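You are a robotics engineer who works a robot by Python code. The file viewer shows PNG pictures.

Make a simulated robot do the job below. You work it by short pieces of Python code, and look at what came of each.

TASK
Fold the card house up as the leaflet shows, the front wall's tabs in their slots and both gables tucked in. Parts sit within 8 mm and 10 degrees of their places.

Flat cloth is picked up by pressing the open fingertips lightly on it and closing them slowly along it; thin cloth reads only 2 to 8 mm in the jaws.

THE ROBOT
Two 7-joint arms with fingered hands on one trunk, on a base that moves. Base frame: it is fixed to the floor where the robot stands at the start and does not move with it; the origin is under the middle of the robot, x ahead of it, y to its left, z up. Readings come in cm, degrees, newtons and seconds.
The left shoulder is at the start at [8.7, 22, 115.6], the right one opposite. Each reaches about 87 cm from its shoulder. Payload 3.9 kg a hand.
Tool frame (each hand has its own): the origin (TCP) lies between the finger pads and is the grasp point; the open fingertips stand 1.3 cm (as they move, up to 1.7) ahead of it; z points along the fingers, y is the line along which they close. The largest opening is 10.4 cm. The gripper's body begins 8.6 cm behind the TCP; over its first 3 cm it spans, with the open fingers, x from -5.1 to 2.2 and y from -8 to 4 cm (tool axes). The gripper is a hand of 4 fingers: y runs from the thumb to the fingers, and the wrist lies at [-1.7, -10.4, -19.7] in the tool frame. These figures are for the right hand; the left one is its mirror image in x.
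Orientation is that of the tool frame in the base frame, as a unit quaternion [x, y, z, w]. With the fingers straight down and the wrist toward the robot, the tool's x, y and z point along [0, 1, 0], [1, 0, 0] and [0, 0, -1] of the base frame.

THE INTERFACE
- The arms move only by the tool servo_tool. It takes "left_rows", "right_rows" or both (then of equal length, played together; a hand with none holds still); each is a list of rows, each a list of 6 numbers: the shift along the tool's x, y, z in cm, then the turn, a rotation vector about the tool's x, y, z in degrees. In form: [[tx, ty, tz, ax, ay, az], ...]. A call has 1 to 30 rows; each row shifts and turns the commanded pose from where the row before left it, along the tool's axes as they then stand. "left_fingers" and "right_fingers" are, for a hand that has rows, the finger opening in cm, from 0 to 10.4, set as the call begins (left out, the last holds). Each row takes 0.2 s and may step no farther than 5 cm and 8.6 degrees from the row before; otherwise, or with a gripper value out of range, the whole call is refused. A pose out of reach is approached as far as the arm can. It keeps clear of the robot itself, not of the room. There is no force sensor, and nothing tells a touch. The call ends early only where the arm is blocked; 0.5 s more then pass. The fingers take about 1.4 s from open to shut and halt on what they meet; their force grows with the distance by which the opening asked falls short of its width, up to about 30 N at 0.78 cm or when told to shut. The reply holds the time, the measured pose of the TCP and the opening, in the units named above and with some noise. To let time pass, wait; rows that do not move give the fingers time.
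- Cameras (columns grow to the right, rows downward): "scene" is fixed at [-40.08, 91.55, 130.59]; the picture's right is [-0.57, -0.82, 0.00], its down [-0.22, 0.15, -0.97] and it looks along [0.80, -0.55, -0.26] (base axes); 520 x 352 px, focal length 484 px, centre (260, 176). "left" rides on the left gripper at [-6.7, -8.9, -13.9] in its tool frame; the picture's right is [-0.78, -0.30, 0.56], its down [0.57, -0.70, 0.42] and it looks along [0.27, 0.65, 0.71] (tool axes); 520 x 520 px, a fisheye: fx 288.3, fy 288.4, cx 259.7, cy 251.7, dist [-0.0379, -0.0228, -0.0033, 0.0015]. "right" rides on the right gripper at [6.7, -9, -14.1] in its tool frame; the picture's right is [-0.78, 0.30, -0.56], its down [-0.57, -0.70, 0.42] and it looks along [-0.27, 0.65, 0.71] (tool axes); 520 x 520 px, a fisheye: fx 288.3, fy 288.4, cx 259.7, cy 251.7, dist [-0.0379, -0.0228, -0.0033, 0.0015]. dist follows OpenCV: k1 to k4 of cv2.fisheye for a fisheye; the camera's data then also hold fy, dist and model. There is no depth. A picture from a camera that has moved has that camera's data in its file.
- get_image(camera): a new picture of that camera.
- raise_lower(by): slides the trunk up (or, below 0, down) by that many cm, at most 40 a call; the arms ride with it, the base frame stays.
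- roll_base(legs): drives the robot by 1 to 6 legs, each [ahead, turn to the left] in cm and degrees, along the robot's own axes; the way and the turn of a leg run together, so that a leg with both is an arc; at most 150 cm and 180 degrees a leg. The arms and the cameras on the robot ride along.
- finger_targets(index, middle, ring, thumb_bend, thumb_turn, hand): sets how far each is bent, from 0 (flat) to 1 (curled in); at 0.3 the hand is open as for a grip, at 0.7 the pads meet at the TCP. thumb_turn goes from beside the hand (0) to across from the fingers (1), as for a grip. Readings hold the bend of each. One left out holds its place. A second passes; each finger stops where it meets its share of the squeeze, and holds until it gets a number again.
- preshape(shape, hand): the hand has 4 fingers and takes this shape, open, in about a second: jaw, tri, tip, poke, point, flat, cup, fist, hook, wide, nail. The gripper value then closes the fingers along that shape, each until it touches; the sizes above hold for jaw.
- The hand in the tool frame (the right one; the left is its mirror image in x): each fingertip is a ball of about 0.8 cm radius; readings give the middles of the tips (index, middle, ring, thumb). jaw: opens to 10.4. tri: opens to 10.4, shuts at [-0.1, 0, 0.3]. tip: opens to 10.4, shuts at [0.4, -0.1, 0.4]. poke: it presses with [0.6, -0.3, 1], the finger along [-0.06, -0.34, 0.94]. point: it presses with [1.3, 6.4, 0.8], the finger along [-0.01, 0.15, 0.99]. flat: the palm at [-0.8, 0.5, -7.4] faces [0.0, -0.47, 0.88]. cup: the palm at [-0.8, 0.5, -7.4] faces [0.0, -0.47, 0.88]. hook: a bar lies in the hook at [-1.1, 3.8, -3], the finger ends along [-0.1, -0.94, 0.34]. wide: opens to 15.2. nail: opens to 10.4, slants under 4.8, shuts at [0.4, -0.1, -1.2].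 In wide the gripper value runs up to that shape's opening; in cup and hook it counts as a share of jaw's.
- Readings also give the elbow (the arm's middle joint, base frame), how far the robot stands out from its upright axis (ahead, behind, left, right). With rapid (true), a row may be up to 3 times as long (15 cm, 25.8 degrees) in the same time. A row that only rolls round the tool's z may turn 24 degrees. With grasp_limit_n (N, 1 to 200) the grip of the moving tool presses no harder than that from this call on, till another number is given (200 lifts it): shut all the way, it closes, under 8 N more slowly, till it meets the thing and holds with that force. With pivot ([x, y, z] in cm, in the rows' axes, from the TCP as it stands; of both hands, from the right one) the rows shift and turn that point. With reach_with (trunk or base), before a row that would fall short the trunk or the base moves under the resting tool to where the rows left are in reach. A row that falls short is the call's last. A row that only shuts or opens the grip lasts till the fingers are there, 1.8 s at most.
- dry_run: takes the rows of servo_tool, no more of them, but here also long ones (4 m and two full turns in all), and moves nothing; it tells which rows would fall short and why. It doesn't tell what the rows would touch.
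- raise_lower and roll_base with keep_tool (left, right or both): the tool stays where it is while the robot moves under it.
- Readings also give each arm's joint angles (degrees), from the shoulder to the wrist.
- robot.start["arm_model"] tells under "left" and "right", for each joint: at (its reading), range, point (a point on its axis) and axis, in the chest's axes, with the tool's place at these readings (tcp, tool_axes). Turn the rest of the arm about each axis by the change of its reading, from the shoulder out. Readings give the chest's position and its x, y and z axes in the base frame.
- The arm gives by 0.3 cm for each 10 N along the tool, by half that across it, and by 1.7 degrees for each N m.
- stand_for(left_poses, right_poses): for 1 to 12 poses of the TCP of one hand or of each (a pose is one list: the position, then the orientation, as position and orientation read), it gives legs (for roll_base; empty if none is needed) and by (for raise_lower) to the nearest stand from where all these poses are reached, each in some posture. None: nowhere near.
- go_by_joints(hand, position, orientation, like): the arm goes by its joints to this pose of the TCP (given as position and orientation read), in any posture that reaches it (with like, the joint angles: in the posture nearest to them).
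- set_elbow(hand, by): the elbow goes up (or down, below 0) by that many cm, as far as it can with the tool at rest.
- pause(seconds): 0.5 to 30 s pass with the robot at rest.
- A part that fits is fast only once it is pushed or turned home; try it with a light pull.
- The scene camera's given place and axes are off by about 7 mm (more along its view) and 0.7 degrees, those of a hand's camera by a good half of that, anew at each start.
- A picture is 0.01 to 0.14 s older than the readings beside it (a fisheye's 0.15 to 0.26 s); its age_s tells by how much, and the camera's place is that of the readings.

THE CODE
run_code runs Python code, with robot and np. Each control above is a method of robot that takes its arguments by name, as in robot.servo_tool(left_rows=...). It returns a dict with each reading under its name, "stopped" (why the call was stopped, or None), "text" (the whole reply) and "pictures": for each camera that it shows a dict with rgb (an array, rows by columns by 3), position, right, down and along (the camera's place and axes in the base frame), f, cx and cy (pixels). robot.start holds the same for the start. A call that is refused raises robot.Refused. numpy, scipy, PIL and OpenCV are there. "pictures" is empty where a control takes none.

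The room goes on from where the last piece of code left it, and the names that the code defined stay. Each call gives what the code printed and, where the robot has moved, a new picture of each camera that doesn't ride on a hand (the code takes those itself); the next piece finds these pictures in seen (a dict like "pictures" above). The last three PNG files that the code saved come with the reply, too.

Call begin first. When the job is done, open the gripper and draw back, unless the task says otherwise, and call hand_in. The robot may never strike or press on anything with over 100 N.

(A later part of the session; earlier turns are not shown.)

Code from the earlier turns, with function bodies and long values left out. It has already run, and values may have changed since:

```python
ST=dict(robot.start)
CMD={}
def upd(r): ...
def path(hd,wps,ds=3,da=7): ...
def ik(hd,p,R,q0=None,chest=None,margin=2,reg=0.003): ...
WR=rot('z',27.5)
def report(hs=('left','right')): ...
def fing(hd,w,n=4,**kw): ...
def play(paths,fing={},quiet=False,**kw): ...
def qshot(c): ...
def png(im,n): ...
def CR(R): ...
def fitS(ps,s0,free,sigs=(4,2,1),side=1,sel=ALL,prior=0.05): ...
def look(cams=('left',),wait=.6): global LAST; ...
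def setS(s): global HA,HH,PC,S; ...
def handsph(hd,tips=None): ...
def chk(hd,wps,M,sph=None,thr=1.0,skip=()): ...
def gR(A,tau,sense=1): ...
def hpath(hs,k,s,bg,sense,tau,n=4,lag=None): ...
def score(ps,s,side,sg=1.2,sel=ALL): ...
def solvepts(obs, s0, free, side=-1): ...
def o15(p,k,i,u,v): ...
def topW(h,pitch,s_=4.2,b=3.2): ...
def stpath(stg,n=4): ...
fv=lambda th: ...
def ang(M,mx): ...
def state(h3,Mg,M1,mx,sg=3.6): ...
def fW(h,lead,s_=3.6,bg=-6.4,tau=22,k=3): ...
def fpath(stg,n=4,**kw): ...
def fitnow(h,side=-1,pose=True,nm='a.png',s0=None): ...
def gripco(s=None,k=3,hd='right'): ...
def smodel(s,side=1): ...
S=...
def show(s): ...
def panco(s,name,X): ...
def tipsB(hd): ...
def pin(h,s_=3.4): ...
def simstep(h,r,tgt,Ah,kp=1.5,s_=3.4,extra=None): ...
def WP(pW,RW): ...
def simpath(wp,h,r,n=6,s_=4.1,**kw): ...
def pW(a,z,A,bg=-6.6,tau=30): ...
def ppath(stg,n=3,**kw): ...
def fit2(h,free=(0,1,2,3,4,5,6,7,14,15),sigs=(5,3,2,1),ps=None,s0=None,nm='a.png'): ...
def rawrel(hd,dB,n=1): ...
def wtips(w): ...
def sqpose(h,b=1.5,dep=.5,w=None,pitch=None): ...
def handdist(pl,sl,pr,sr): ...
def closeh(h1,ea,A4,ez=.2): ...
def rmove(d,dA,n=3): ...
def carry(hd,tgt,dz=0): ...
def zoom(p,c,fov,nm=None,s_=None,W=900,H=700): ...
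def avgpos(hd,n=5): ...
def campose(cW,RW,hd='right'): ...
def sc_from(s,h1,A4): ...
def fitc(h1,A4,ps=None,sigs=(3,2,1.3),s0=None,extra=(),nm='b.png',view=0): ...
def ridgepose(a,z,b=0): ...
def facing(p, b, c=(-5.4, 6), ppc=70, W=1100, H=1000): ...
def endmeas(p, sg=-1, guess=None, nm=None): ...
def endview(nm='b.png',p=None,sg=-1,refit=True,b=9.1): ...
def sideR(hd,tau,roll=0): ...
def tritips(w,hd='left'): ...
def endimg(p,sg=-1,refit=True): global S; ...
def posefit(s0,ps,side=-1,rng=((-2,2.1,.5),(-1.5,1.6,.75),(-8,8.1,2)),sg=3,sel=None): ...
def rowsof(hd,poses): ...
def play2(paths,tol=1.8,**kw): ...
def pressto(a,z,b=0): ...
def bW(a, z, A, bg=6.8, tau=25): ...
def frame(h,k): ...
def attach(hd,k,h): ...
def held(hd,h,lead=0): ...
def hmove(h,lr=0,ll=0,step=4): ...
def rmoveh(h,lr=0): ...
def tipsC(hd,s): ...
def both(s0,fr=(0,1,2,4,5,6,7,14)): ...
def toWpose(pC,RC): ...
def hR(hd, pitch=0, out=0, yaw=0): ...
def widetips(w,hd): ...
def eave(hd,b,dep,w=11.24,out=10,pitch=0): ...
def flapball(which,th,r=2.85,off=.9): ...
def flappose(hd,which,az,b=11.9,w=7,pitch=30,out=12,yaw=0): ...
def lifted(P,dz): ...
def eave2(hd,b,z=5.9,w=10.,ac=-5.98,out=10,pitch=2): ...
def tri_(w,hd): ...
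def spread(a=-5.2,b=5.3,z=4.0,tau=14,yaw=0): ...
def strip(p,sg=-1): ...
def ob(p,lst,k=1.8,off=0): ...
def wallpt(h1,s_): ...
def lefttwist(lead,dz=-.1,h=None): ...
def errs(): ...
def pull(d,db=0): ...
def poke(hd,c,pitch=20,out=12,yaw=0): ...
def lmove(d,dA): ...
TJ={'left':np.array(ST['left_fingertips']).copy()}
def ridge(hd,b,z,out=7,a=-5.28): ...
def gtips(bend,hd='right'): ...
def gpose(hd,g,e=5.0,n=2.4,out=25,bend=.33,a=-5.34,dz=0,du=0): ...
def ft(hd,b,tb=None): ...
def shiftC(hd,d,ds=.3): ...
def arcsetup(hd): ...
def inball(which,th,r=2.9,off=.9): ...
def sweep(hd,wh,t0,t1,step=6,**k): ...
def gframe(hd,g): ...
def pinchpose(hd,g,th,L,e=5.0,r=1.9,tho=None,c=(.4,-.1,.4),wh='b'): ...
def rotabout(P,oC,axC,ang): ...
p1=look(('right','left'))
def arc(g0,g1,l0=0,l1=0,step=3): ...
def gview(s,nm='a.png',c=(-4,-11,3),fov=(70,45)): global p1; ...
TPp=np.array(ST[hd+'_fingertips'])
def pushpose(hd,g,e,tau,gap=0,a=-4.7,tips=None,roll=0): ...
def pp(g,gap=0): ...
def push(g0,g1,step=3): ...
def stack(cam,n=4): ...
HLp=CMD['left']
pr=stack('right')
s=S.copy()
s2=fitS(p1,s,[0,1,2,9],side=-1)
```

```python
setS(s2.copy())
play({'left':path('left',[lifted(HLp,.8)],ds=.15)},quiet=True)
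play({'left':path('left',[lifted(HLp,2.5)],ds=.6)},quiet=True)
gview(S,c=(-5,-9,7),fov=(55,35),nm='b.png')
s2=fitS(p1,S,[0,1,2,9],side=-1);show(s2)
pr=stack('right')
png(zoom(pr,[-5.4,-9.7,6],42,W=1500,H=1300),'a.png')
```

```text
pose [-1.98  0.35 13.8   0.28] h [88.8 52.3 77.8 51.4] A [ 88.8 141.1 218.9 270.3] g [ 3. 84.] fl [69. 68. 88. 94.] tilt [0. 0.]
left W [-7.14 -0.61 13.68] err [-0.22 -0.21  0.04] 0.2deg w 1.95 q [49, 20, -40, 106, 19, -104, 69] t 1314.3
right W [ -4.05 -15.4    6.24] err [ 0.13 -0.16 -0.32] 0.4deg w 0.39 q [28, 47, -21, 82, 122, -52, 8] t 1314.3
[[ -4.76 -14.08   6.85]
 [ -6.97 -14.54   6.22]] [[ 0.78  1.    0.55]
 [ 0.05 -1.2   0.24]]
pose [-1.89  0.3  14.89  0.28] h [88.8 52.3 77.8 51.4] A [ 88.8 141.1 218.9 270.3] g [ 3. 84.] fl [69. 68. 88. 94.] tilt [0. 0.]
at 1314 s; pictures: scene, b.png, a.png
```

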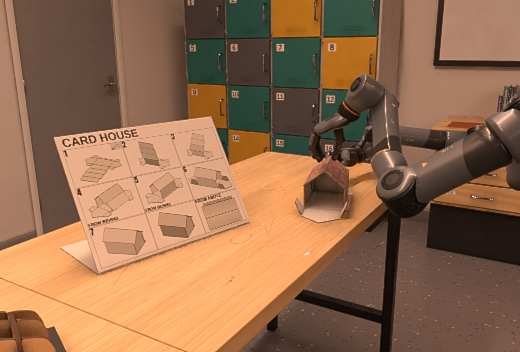

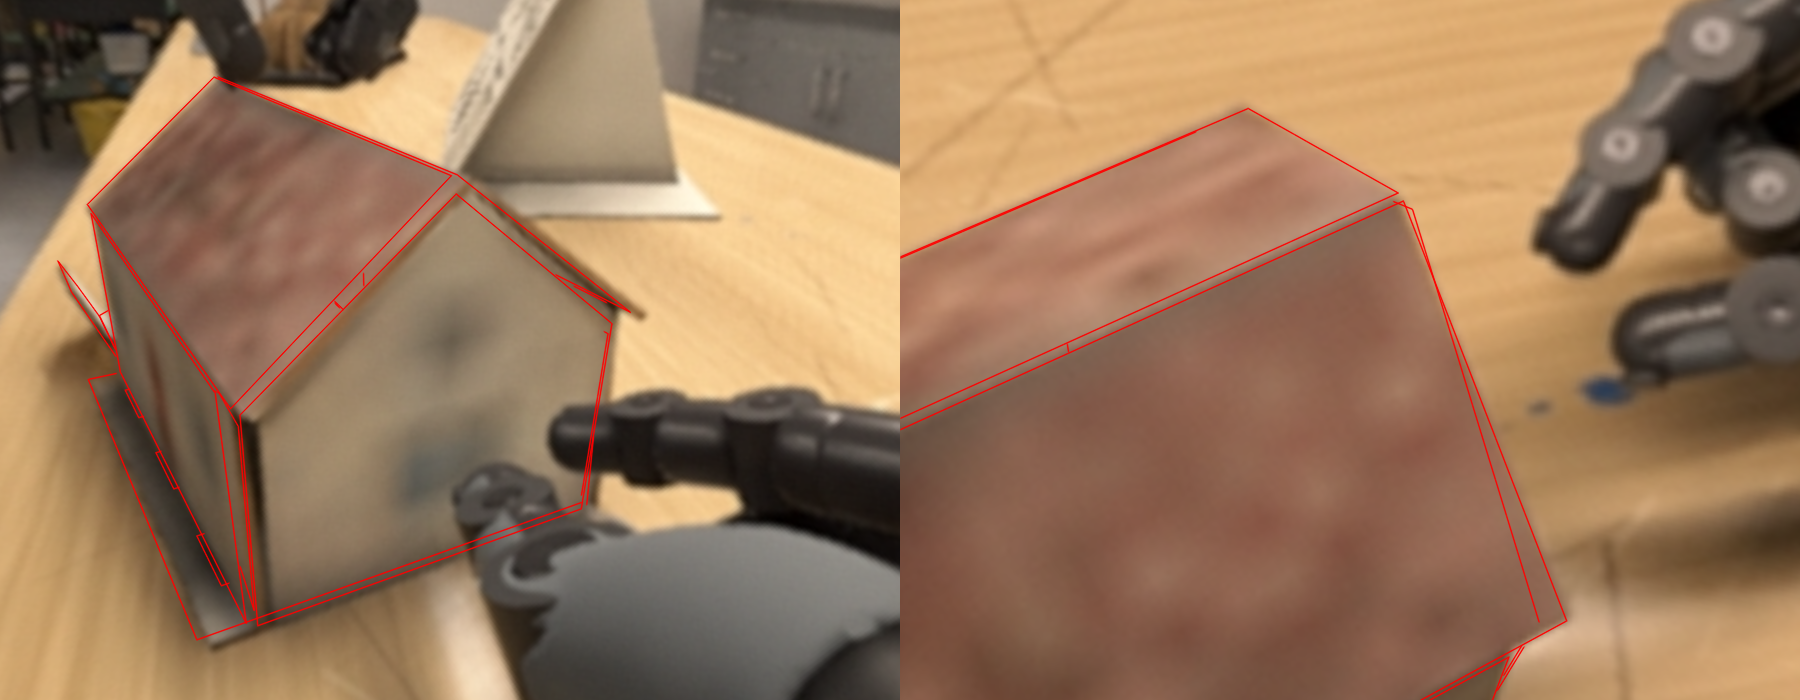

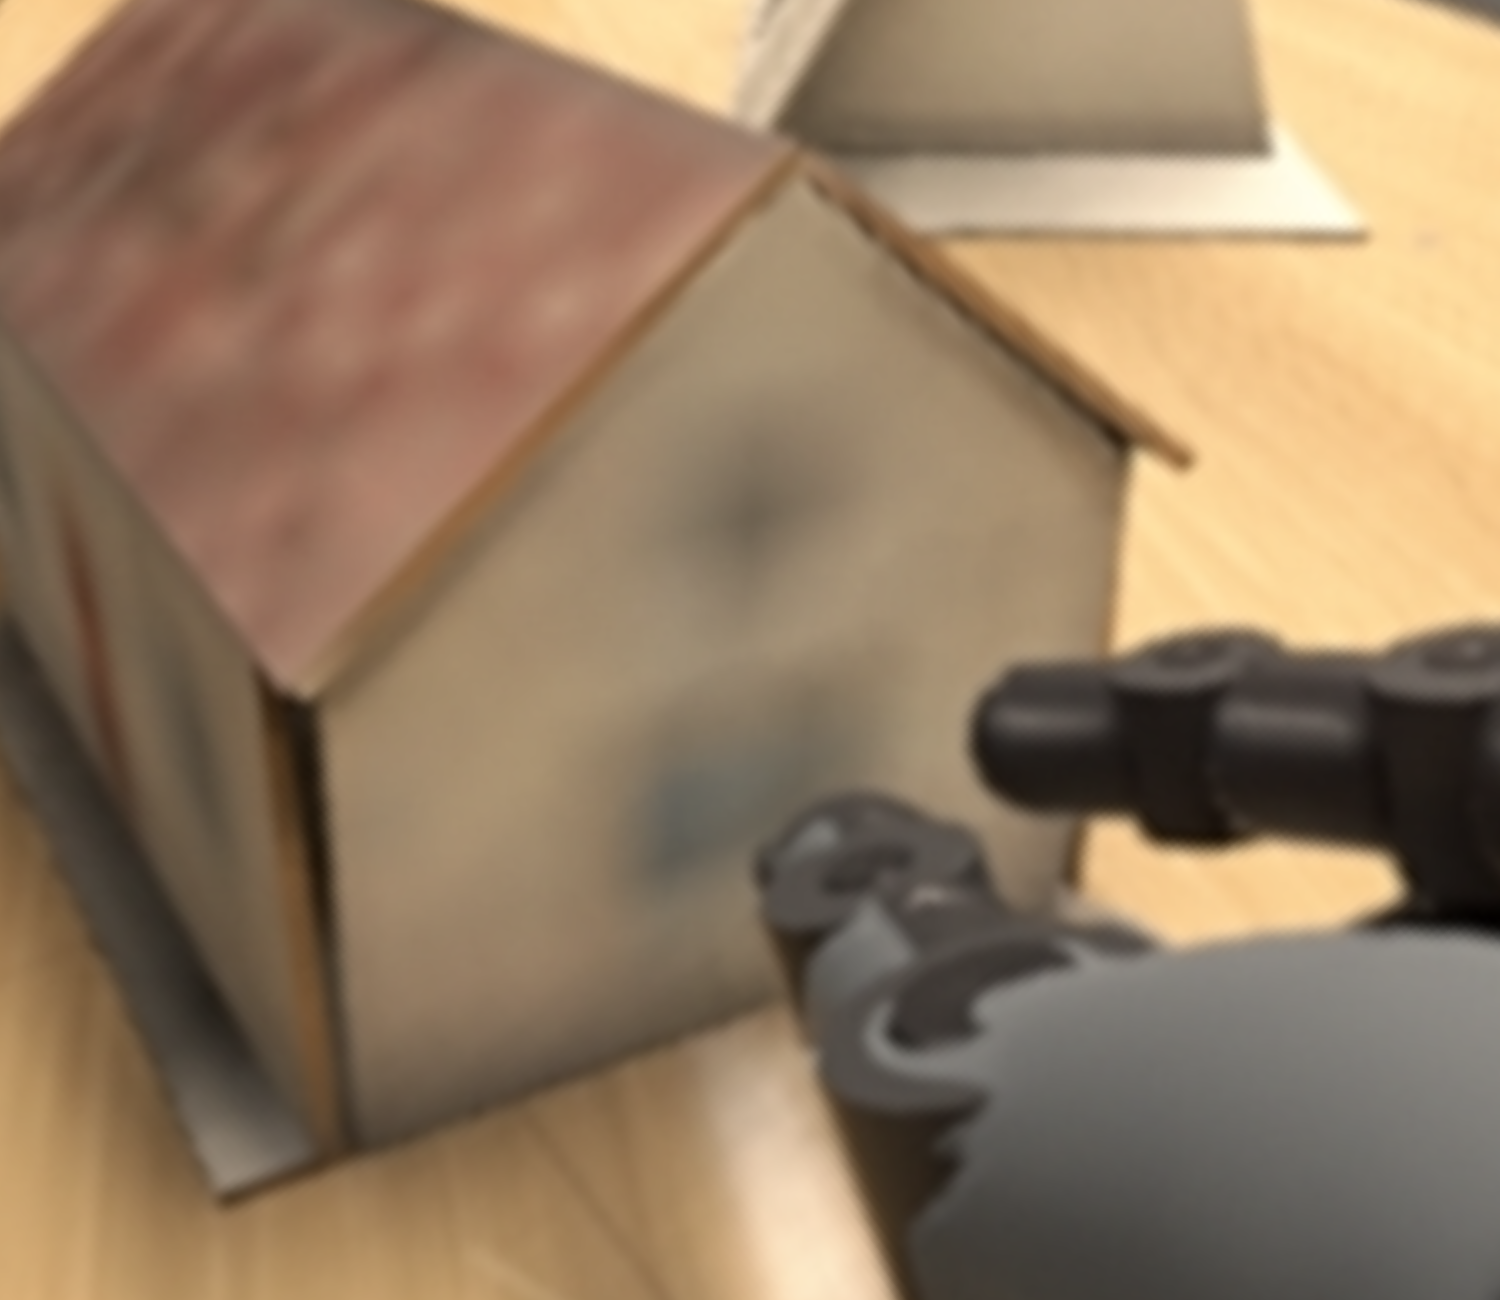

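```python
s2[9]=85;setS(s2.copy());M=smodel(S,-1);A=WR@CR(np.eye(3))
# plan checks
qL=ST['left_joint angles'];qR=ST['right_joint angles']
for nm,P in (('f62',flappose('left','f',flapball('f',55))),('f122',flappose('left','f',flapball('f',122))),('pinch0',pinchpose('left',0,84,35,e=5.0,r=1.9,tho=94)),('pinch50',pinchpose('left',50,98,35,e=5.0,r=1.9,tho=100)),
             ('push30',pushpose('left',30,9.5,24,tips=TPp*[-1,1,1])),('push90',pushpose('left',90,7.3,15,tips=TPp*[-1,1,1]))):
    q,e=ik('left',*P,qL);print(nm,q.round(),round(e,2))
print(TJ.keys())
TJ['right']=TJ['left']*[-1,1,1]
for b in (-1,-3):
    q,e=ik('right',*ridge('right',b,10.9),qR);print('ridge',q.round(),round(e,2))
print(ST.keys())
```

```text
pose [-1.89  0.3  14.89  0.28] h [88.8 52.3 77.8 51.4] A [ 88.8 141.1 218.9 270.3] g [ 3. 85.] fl [69. 68. 88. 94.] tilt [0. 0.]
f62 [ 19.  43. -58. 127. -29. -84.  95.] 0.0
f122 [ 20.  42. -53. 124. -25. -81.  92.] 0.0
pinch0 [ 11.  27. -19. 114.  20. -61.  59.] 0.0
pinch50 [ 16.  27. -19. 115.  26. -63.  54.] 0.0
push30 [ -8.   7.   4. 124.  50. -58.  36.] 0.0
push90 [ -5.   8.  -8. 122.  45. -45.  48.] 0.0
dict_keys(['left'])
ridge [ 53.  39. -47. 110.  43. -79.  54.] 0.0
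ridge [ 52.  42. -46. 110.  45. -78.  52.] 0.0
dict_keys(['stopped', 'text', 't', 'left_position', 'left_orientation', 'left_grip_width', 'left_shape', 'left_bend', 'left_fingertips', 'left_joint angles', 'left_elbow', 'right_position', 'right_orientation', 'right_grip_width', 'right_shape', 'right_bend', 'right_fingertips', 'right_joint angles', 'right_elbow', 'trunk travel left (down, up)', 'robot x, y, heading', 'stands out', 'chest position', 'chest axes', 'pictures', 'arm_model', "left joints allow a turn about the tool's z of", "right joints allow a turn about the tool's z of", 'taken', 'right hand out of reach, approached as far as the arm can'])
at 1314 s; pictures: none, as the robot has not moved
```

```python
print(ST['robot x, y, heading'],ST['left_elbow'],ST['right_elbow'],ST['chest position'])
PL0=lifted(flappose('left','f',flapball('f',52)),6)
spL=handsph('left',tritips(7,'left'))
w1=lifted(CMD['left'],2);w2=lifted(PL0,7)
chk('left',[w1,w2,PL0],M,spL)
play({'left':path('left',[w1,w2],ds=2.5)},quiet=True)
upd(robot.preshape(shape='tri',hand='left'));fing('left',7,5)
play({'left':path('left',[PL0],ds=2)},quiet=True)
PR1=lifted(CMD['right'],10);PR2=ridge('right',-1,15.5)
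chk('right',[PR1,PR2],M)
play({'right':path('right',[PR1],ds=2.5)},quiet=True)
upd(robot.preshape(shape='jaw',hand='right'));fing('right',2,6,grasp_limit_n=30)
TJ['right']=np.array(ST['right_fingertips']);print(TJ['right'].round(2),TJ['left'].round(2))
PR2=ridge('right',-1,15.5);print(handdist(CMD['left'],handsph('left'),PR2,handsph('right')))
play({'right':path('right',[PR2],ds=2.5)},quiet=True)
hd='left'
gview(S,c=(-5,-9,4),fov=(75,55))
s2=fitS(p1,S,[0,1,2],side=-1);show(s2)
```

```text
[9.34, -28.51, 26.7] [25.51, 9.76, 98.87] [48.12, -54.92, 98.97] [9.1, -28.46, 115.01]
clear {} ikerr 0.0 [ 22.  42. -53. 133. -23. -90.  88.]
clear {} ikerr 0.0 [ 67.  49. -56. 112.  56. -74.  61.]
[[ 0.78  1.81  0.42]
 [-1.13  1.84  0.41]
 [-3.05  1.77  0.03]
 [-0.01 -1.9   0.22]] [[-0.81  1.77  0.46]
 [ 1.12  1.77  0.42]
 [ 3.11  1.75  0.03]
 [ 0.07 -1.97  0.31]]
(np.float64(10.9), 'index', 'indextip')
left W [-14.2    9.71  10.32] err [-0.05 -0.18  0.1 ] 0.2deg w 6.96 q [22, 42, -54, 133, -23, -90, 88] t 1328.4
right W [-6.55 -2.05 15.71] err [ 0.17 -0.08 -0.12] 0.3deg w 1.95 q [69, 52, -60, 113, 57, -71, 63] t 1328.4
[[ -5.57  11.46  12.41]
 [-12.99  11.86   7.92]] [[-1.2   4.33  0.34]
 [ 0.1  -4.25  0.34]]
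pose [-1.76 -0.06 13.68  0.28] h [88.8 52.3 77.8 51.4] A [ 88.8 141.1 218.9 270.3] g [ 3. 85.] fl [69. 68. 88. 94.] tilt [0. 0.]
at 1328 s; pictures: scene, a.png
```

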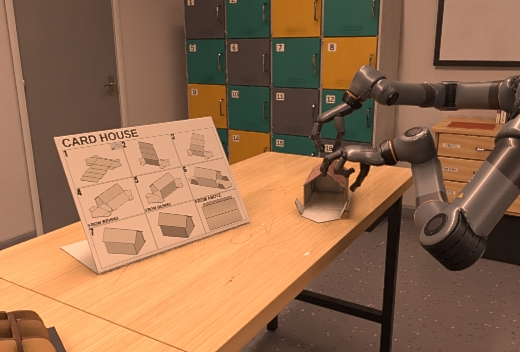

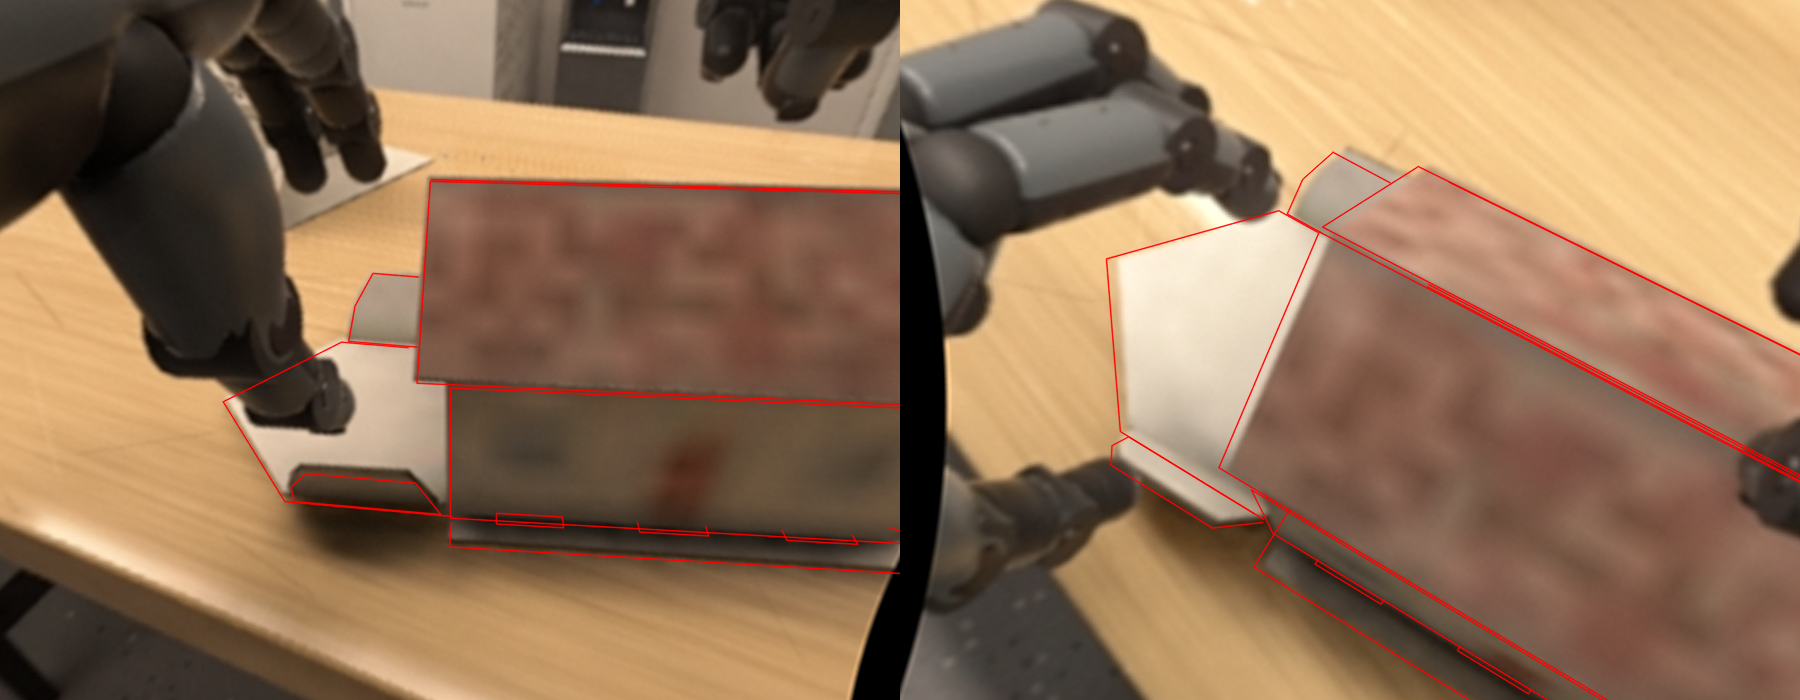

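```python
s2[:3]=[-1.8,0.02,13.8];setS(s2.copy());M=smodel(S,-1);A=WR@CR(np.eye(3))
play({'right':path('right',[ridge('right',-1,12.3,a=-5.4)],ds=1)},quiet=True);report(('right',))
HRp=ridge('right',-1,10.9,a=-5.4)
play({'right':path('right',[HRp],ds=.25)},quiet=True);report(('right',))
P0=flappose('left','f',flapball('f',55))
wps=[lifted(P0,2),P0]+[flappose('left','f',flapball('f',t)) for t in (80,95,110,125)]
chk('left',wps,M);print([handdist(w,handsph('left'),CMD['right'],handsph('right'))[0] for w in wps])
play({'left':path('left',[lifted(P0,2),P0],ds=1.2)},quiet=True)
gview(S,c=(-9,-11,3),fov=(45,35))
s2=fitS(p1,S,[0,1,2],side=-1);show(s2)
```

```text
pose [-1.8   0.02 13.8   0.28] h [88.8 52.3 77.8 51.4] A [ 88.8 141.1 218.9 270.3] g [ 3. 85.] fl [69. 68. 88. 94.] tilt [0. 0.]
right W [-6.69 -2.21 12.42] err [ 0.09 -0.03 -0.21] 0.1deg w 1.95 q [66, 51, -62, 113, 52, -69, 65] t 1329.8
right W [-6.56 -2.2  11.86] err [ 0.22 -0.02  0.63] 1.0deg w 2.05 q [65, 51, -63, 113, 50, -68, 65] t 1331.3
clear {'thumbtip-flapLf': -0.8, 'thumb-flapLf': -0.4} ikerr 0.0 [ 21.  44. -54. 123. -24. -80.  93.]
[np.float64(10.7), np.float64(11.0), np.float64(10.8), np.float64(10.7), np.float64(10.3), np.float64(10.0)]
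left W [-14.05   9.76   4.54] err [-0.26 -0.1   0.19] 0.3deg w 6.98 q [19, 44, -57, 127, -28, -83, 94] t 1333.3
right W [-6.53 -2.21 11.84] err [ 0.25 -0.04  0.61] 1.0deg w 2.02 q [67, 52, -64, 113, 52, -68, 66] t 1333.3
[[ -5.66  11.6    6.64]
 [-13.07  11.97   2.14]] [[-1.2   4.33  0.34]
 [ 0.1  -4.25  0.34]]
pose [-1.83  0.28 13.78  0.28] h [88.8 52.3 77.8 51.4] A [ 88.8 141.1 218.9 270.3] g [ 3. 85.] fl [69. 68. 88. 94.] tilt [0. 0.]
at 1333 s; pictures: scene, a.png
```

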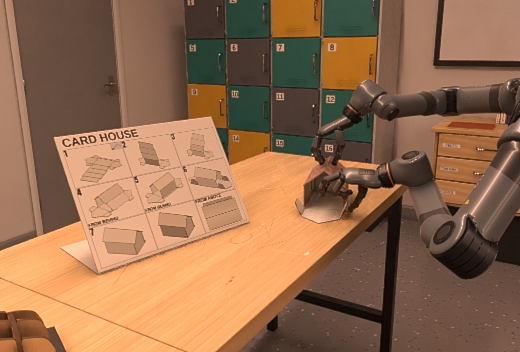

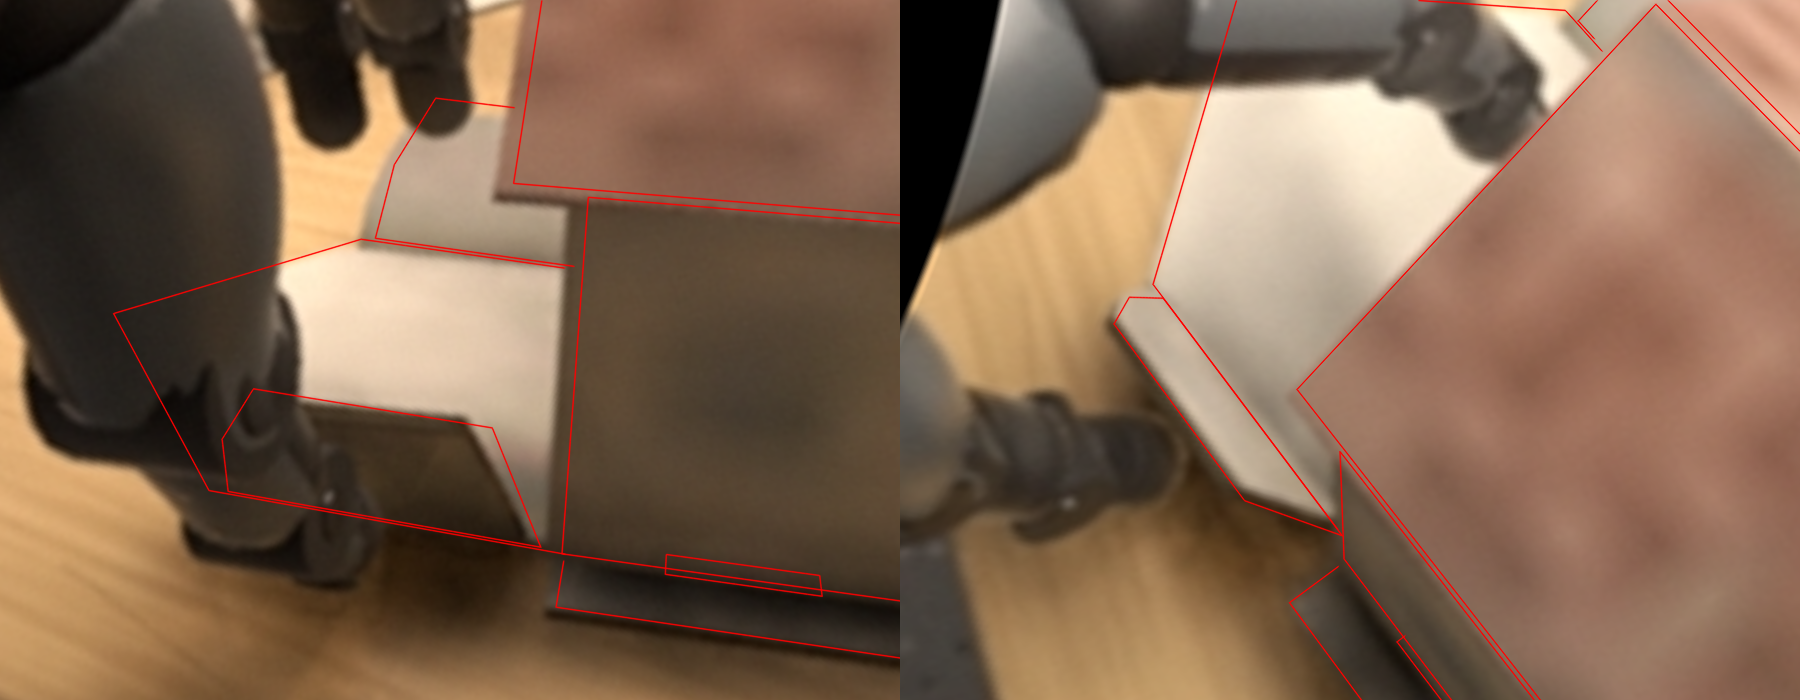

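```python
s2[:3]=[-1.83,.2,13.8];setS(s2.copy())
HRp=lifted(HRp,.18);play({'right':path('right',[HRp],ds=.1)},quiet=True)
sweep('left','f',55,122)
pa=look(('left','right'),1.0);report();print(tipsC('left',S).round(2))
sweep('left','f',122,66)
pb=look(('left','right'),1.0)
s1=S.copy();s1[11]=124;s2=S.copy();s2[11]=90
c=[-10.5,12,2]
im=np.vstack([np.hstack([zoom(p[0],c,35,s_=s,H=600),zoom(p[1],c,25,s_=s,H=600)]) for p,s in ((pa,s1),(pb,s2))]);png(im,'a.png')
```

```text
pose [-1.83  0.2  13.8   0.28] h [88.8 52.3 77.8 51.4] A [ 88.8 141.1 218.9 270.3] g [ 3. 85.] fl [69. 68. 88. 94.] tilt [0. 0.]
left W [-10.87  10.7    5.64] err [-0.08 -0.08  0.22] 0.3deg w 6.92 q [21, 44, -54, 124, -24, -80, 92] t 1338.2
right W [-6.6  -2.26 11.7 ] err [ 0.18 -0.08  0.29] 0.5deg w 1.95 q [67, 52, -64, 113, 52, -68, 66] t 1338.2
[[-2.37 11.56  7.74]
 [-2.26 13.76  7.19]
 [-9.61 16.13  9.24]
 [-9.82 11.86  3.33]]
at 1342 s; pictures: scene, a.png
```

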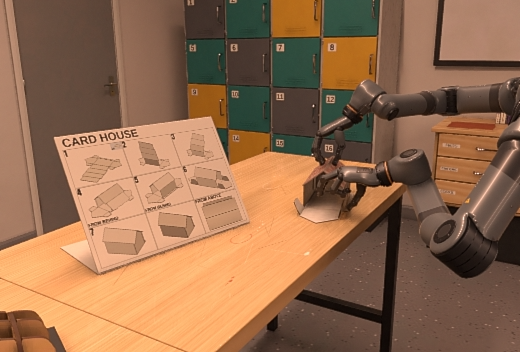

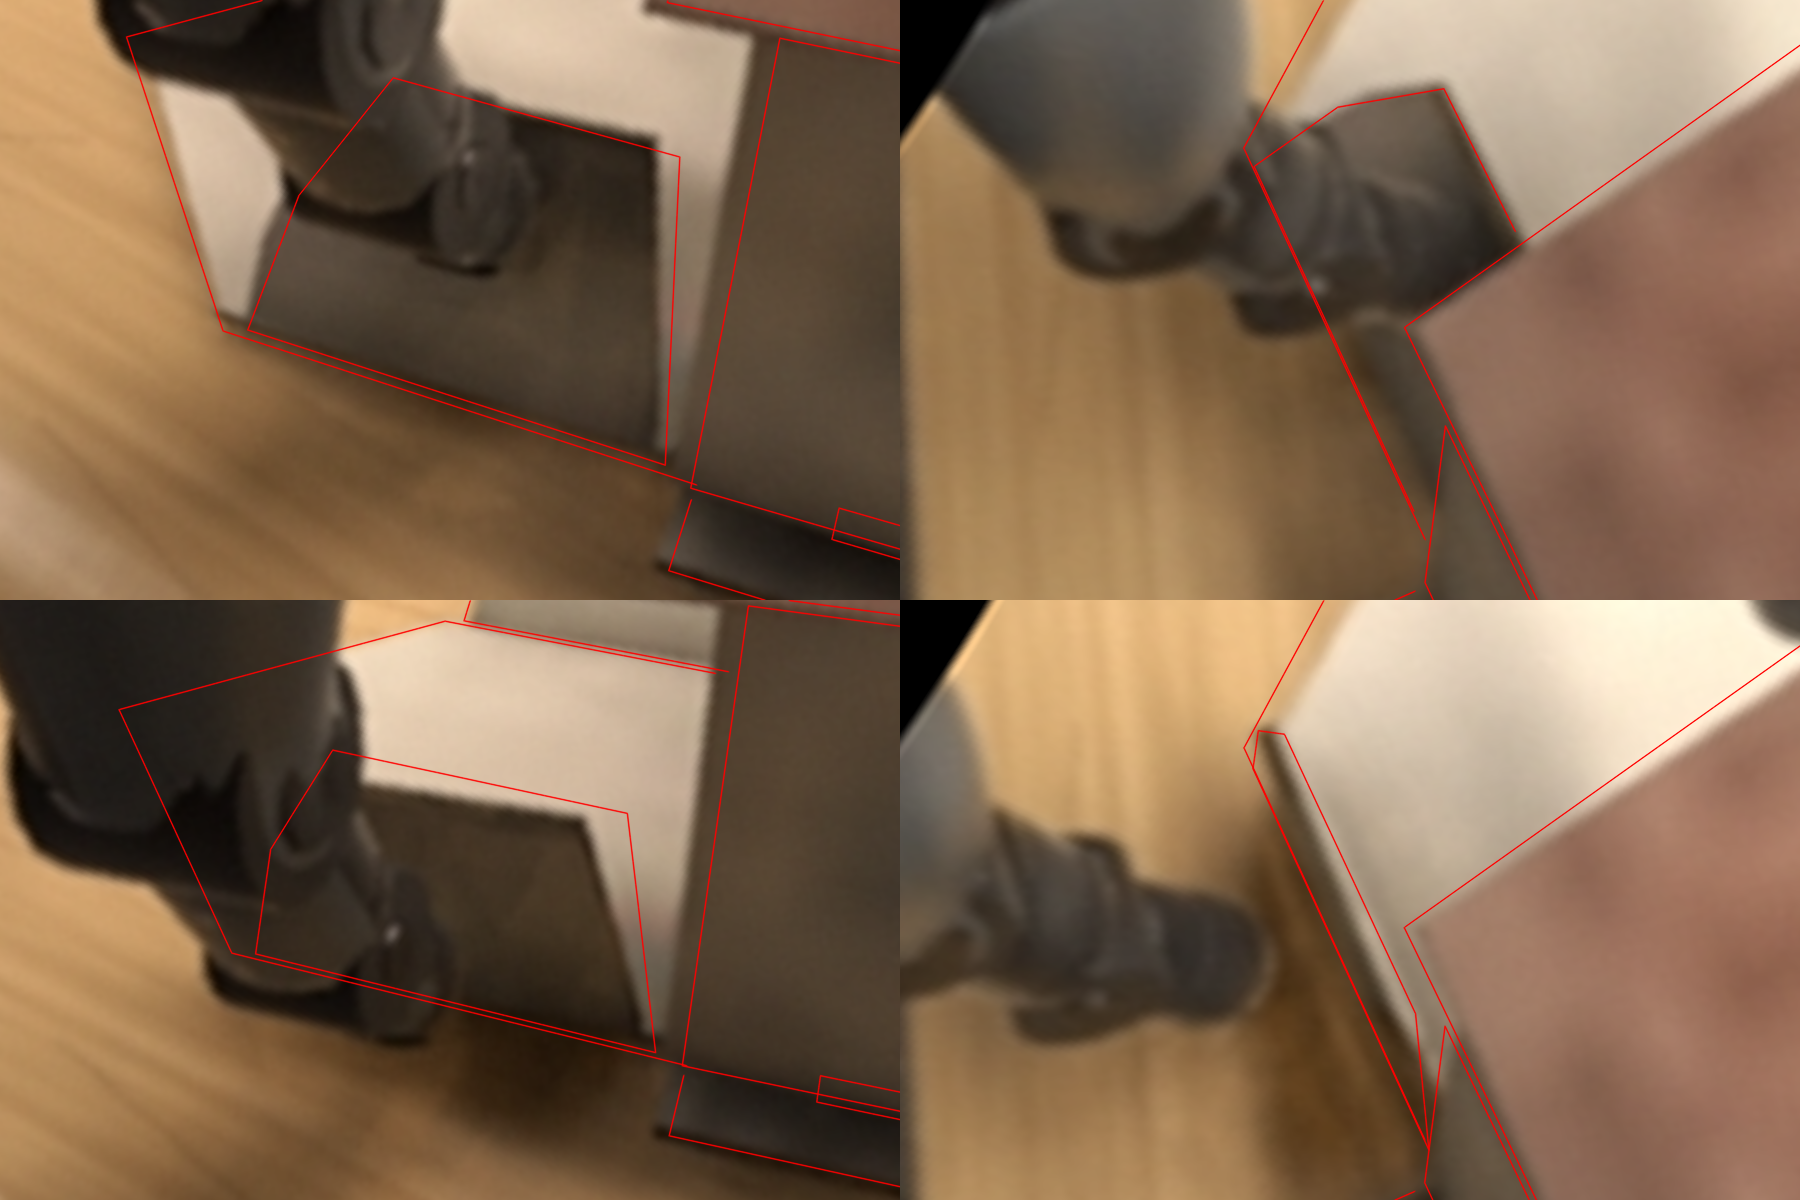

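```python
s=S.copy();s[11]=82
s2=fitS(pb,s,[0,1,2,8,11],side=-1);show(s2)
s3=s2.copy();s3[11]=119;s3=fitS(pa,s3,[11],side=-1);show(s3)
im=np.vstack([np.hstack([zoom(p[0],c,35,s_=s,H=600),zoom(p[1],c,25,s_=s,H=600)]) for p,s in ((pa,s3),(pb,s2))]);png(im,'a.png')
```

```text
pose [-1.9  -0.05 11.15  0.28] h [88.8 52.3 77.8 51.4] A [ 88.8 141.1 218.9 270.3] g [ 1. 85.] fl [69. 82. 88. 94.] tilt [0. 0.]
pose [-1.9  -0.05 11.15  0.28] h [88.8 52.3 77.8 51.4] A [ 88.8 141.1 218.9 270.3] g [ 1. 85.] fl [ 69. 118.  88.  94.] tilt [0. 0.]
at 1342 s; pictures: a.png
```

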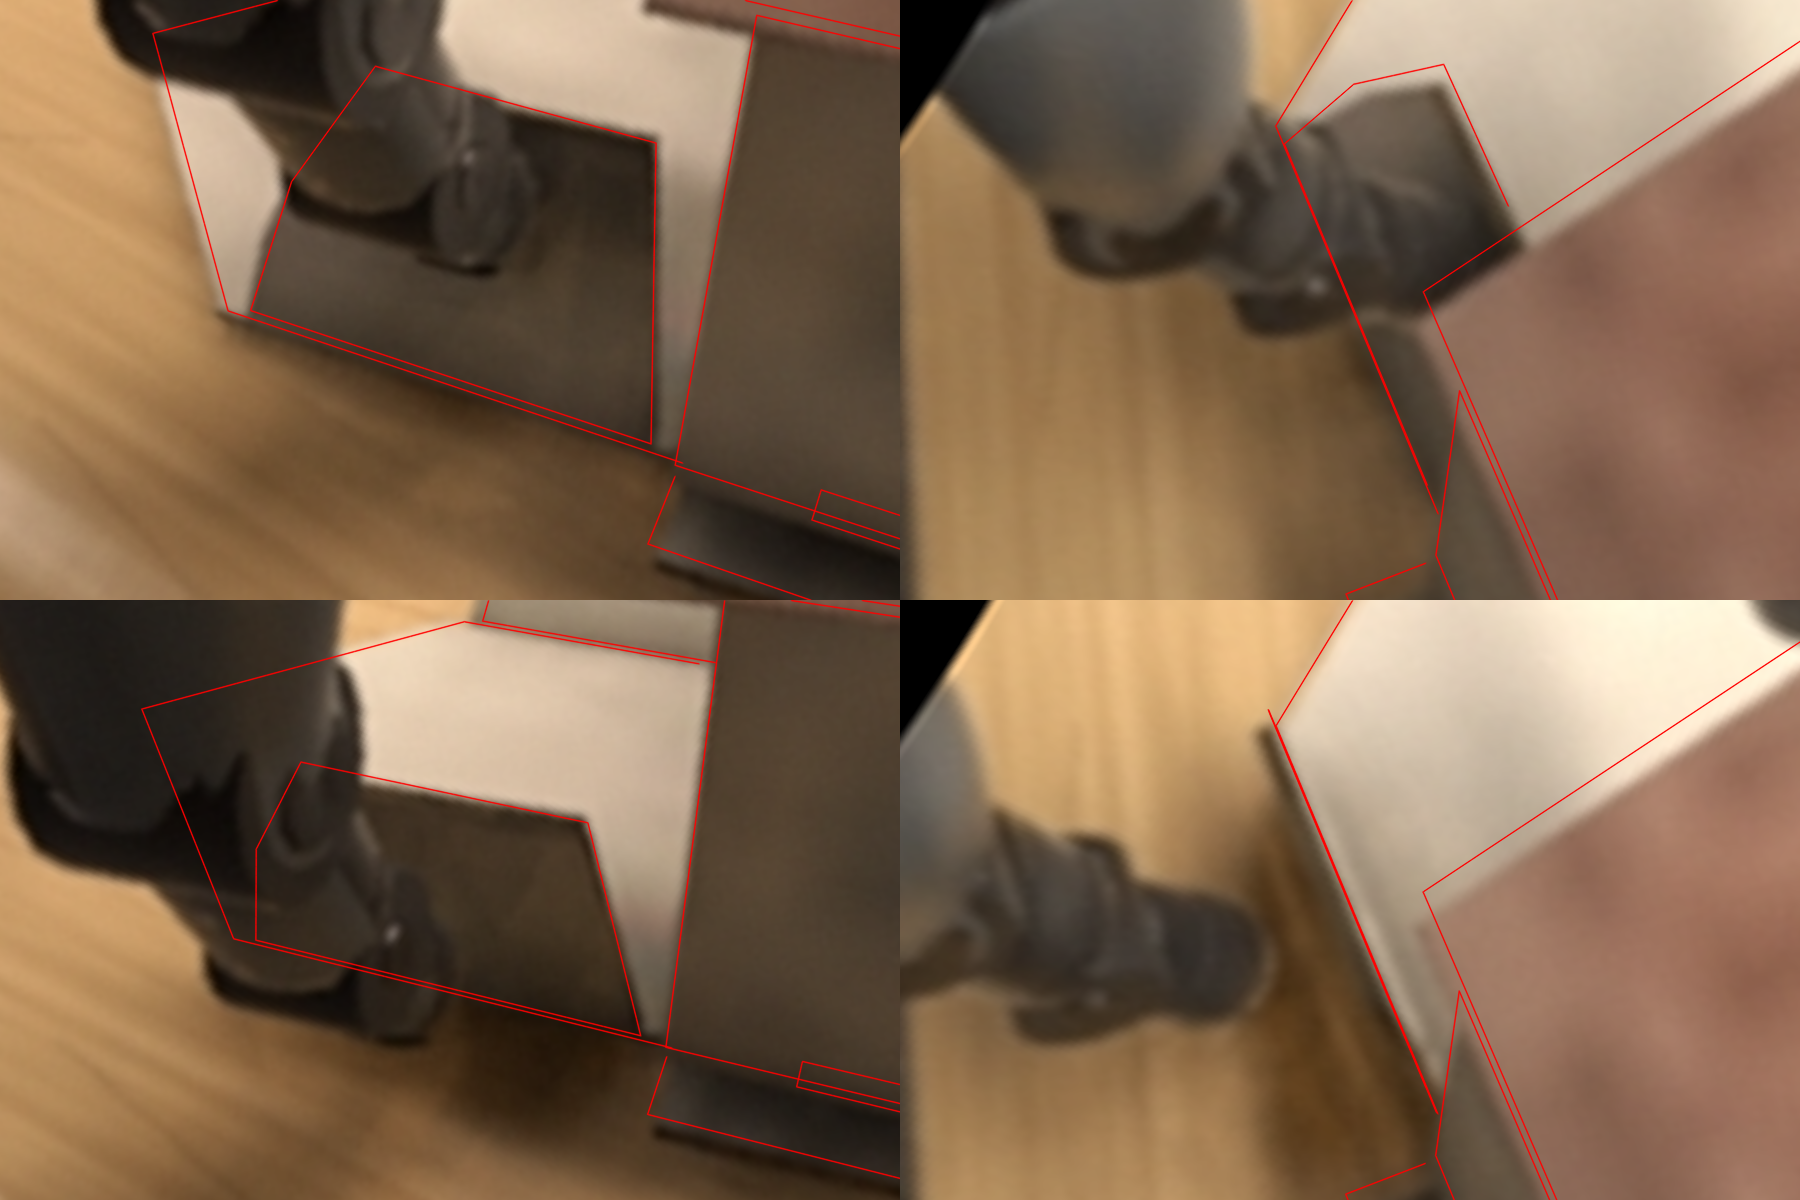

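```python
s2=S.copy();s2[:3]=[-1.80,.05,12.4];s2[8]=1.5;s2[11]=82;setS(s2.copy())
HRp=lifted(HRp,-.12);play({'right':path('right',[HRp],ds=.1)},quiet=True)
sweep('left','f',66,127)
pa=look(('left','right'),1.0);report();print(tipsC('left',S).round(2))
sweep('left','f',127,70)
pb=look(('left','right'),1.0)
s1=S.copy();s1[11]=128;s2=S.copy();s2[11]=92
c=[-10.5,12,2]
im=np.vstack([np.hstack([zoom(p[0],c,35,s_=s,H=600),zoom(p[1],c,25,s_=s,H=600)]) for p,s in ((pa,s1),(pb,s2))]);png(im,'a.png')
```

```text
pose [-1.8   0.05 12.4   0.28] h [88.8 52.3 77.8 51.4] A [ 88.8 141.1 218.9 270.3] g [ 2. 85.] fl [69. 82. 88. 94.] tilt [0. 0.]
left W [-10.52  10.93   5.6 ] err [-0.26  0.03  0.25] 0.3deg w 6.89 q [21, 45, -53, 124, -23, -78, 93] t 1346.1
right W [-6.58 -2.24 11.71] err [ 0.21 -0.06  0.42] 0.6deg w 1.92 q [67, 52, -64, 113, 52, -68, 66] t 1346.1
[[-2.27 11.71  7.7 ]
 [-2.16 13.91  7.15]
 [-9.51 16.28  9.19]
 [-9.74 11.98  3.24]]
at 1350 s; pictures: scene, a.png
```

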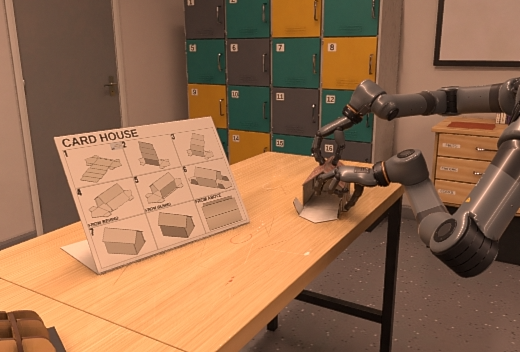

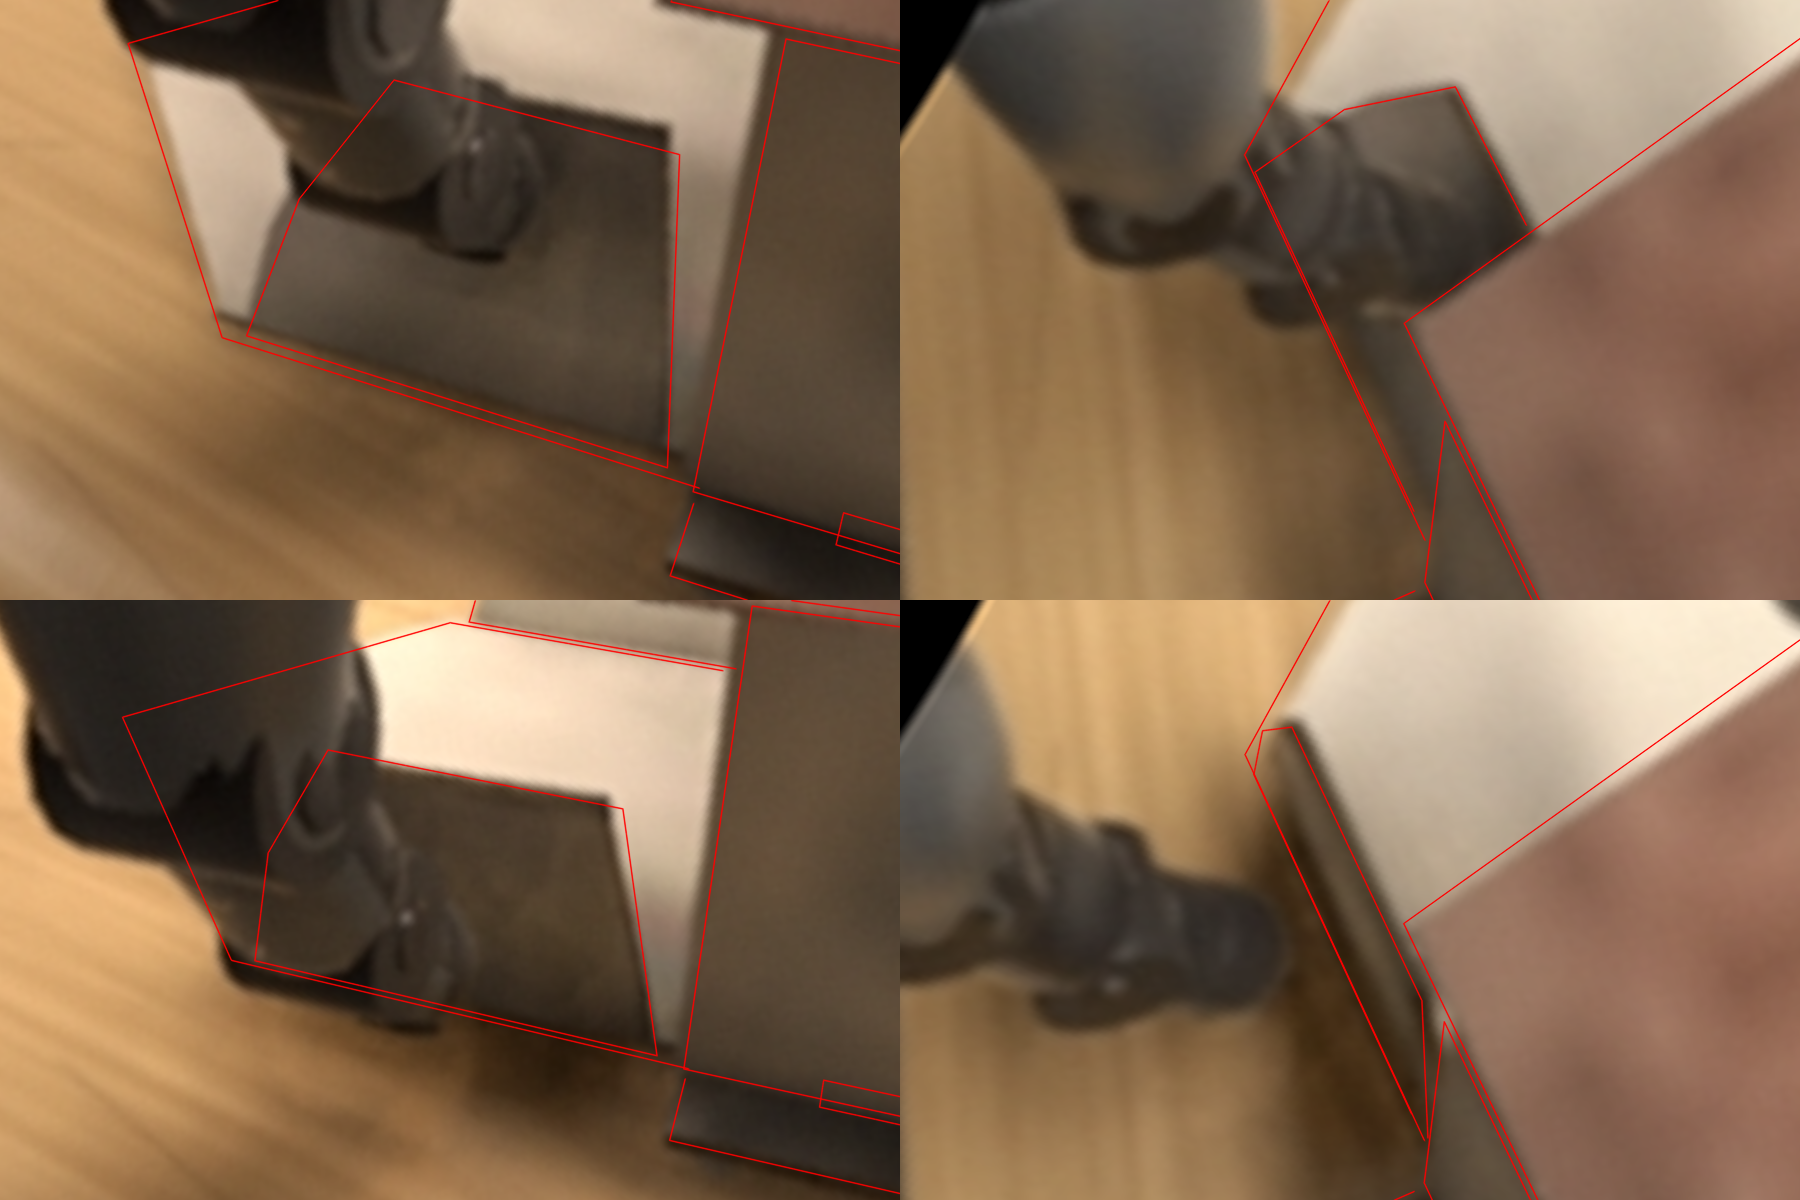

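```python
s2=S.copy();s2[:3]=[-1.80,-.05,11.4];s2[11]=88;setS(s2.copy())
sweep('left','f',70,130)
pa=look(('left','right'),.5);report();print(tipsC('left',S).round(2))
sweep('left','f',130,72)
pb=look(('left','right'),1.0)
s1=S.copy();s1[11]=128;s2=S.copy();s2[11]=93
c=[-10.5,12,2]
im=np.vstack([np.hstack([zoom(p[0],c,35,s_=s,H=600),zoom(p[1],c,25,s_=s,H=600)]) for p,s in ((pa,s1),(pb,s2))]);png(im,'a.png')
```

```text
pose [-1.8  -0.05 11.4   0.28] h [88.8 52.3 77.8 51.4] A [ 88.8 141.1 218.9 270.3] g [ 2. 85.] fl [69. 88. 88. 94.] tilt [0. 0.]
left W [-10.01  10.92   5.41] err [-0.08 -0.05  0.12] 0.3deg w 7.12 q [21, 46, -53, 124, -21, -76, 92] t 1352.9
right W [-6.58 -2.24 11.65] err [ 0.21 -0.06  0.36] 0.5deg w 2.27 q [67, 52, -64, 113, 52, -68, 66] t 1352.9
[[-1.95 11.59  7.48]
 [-1.84 13.79  6.92]
 [-9.17 16.18  9.02]
 [-9.48 11.82  3.13]]
at 1356 s; pictures: scene, a.png
```

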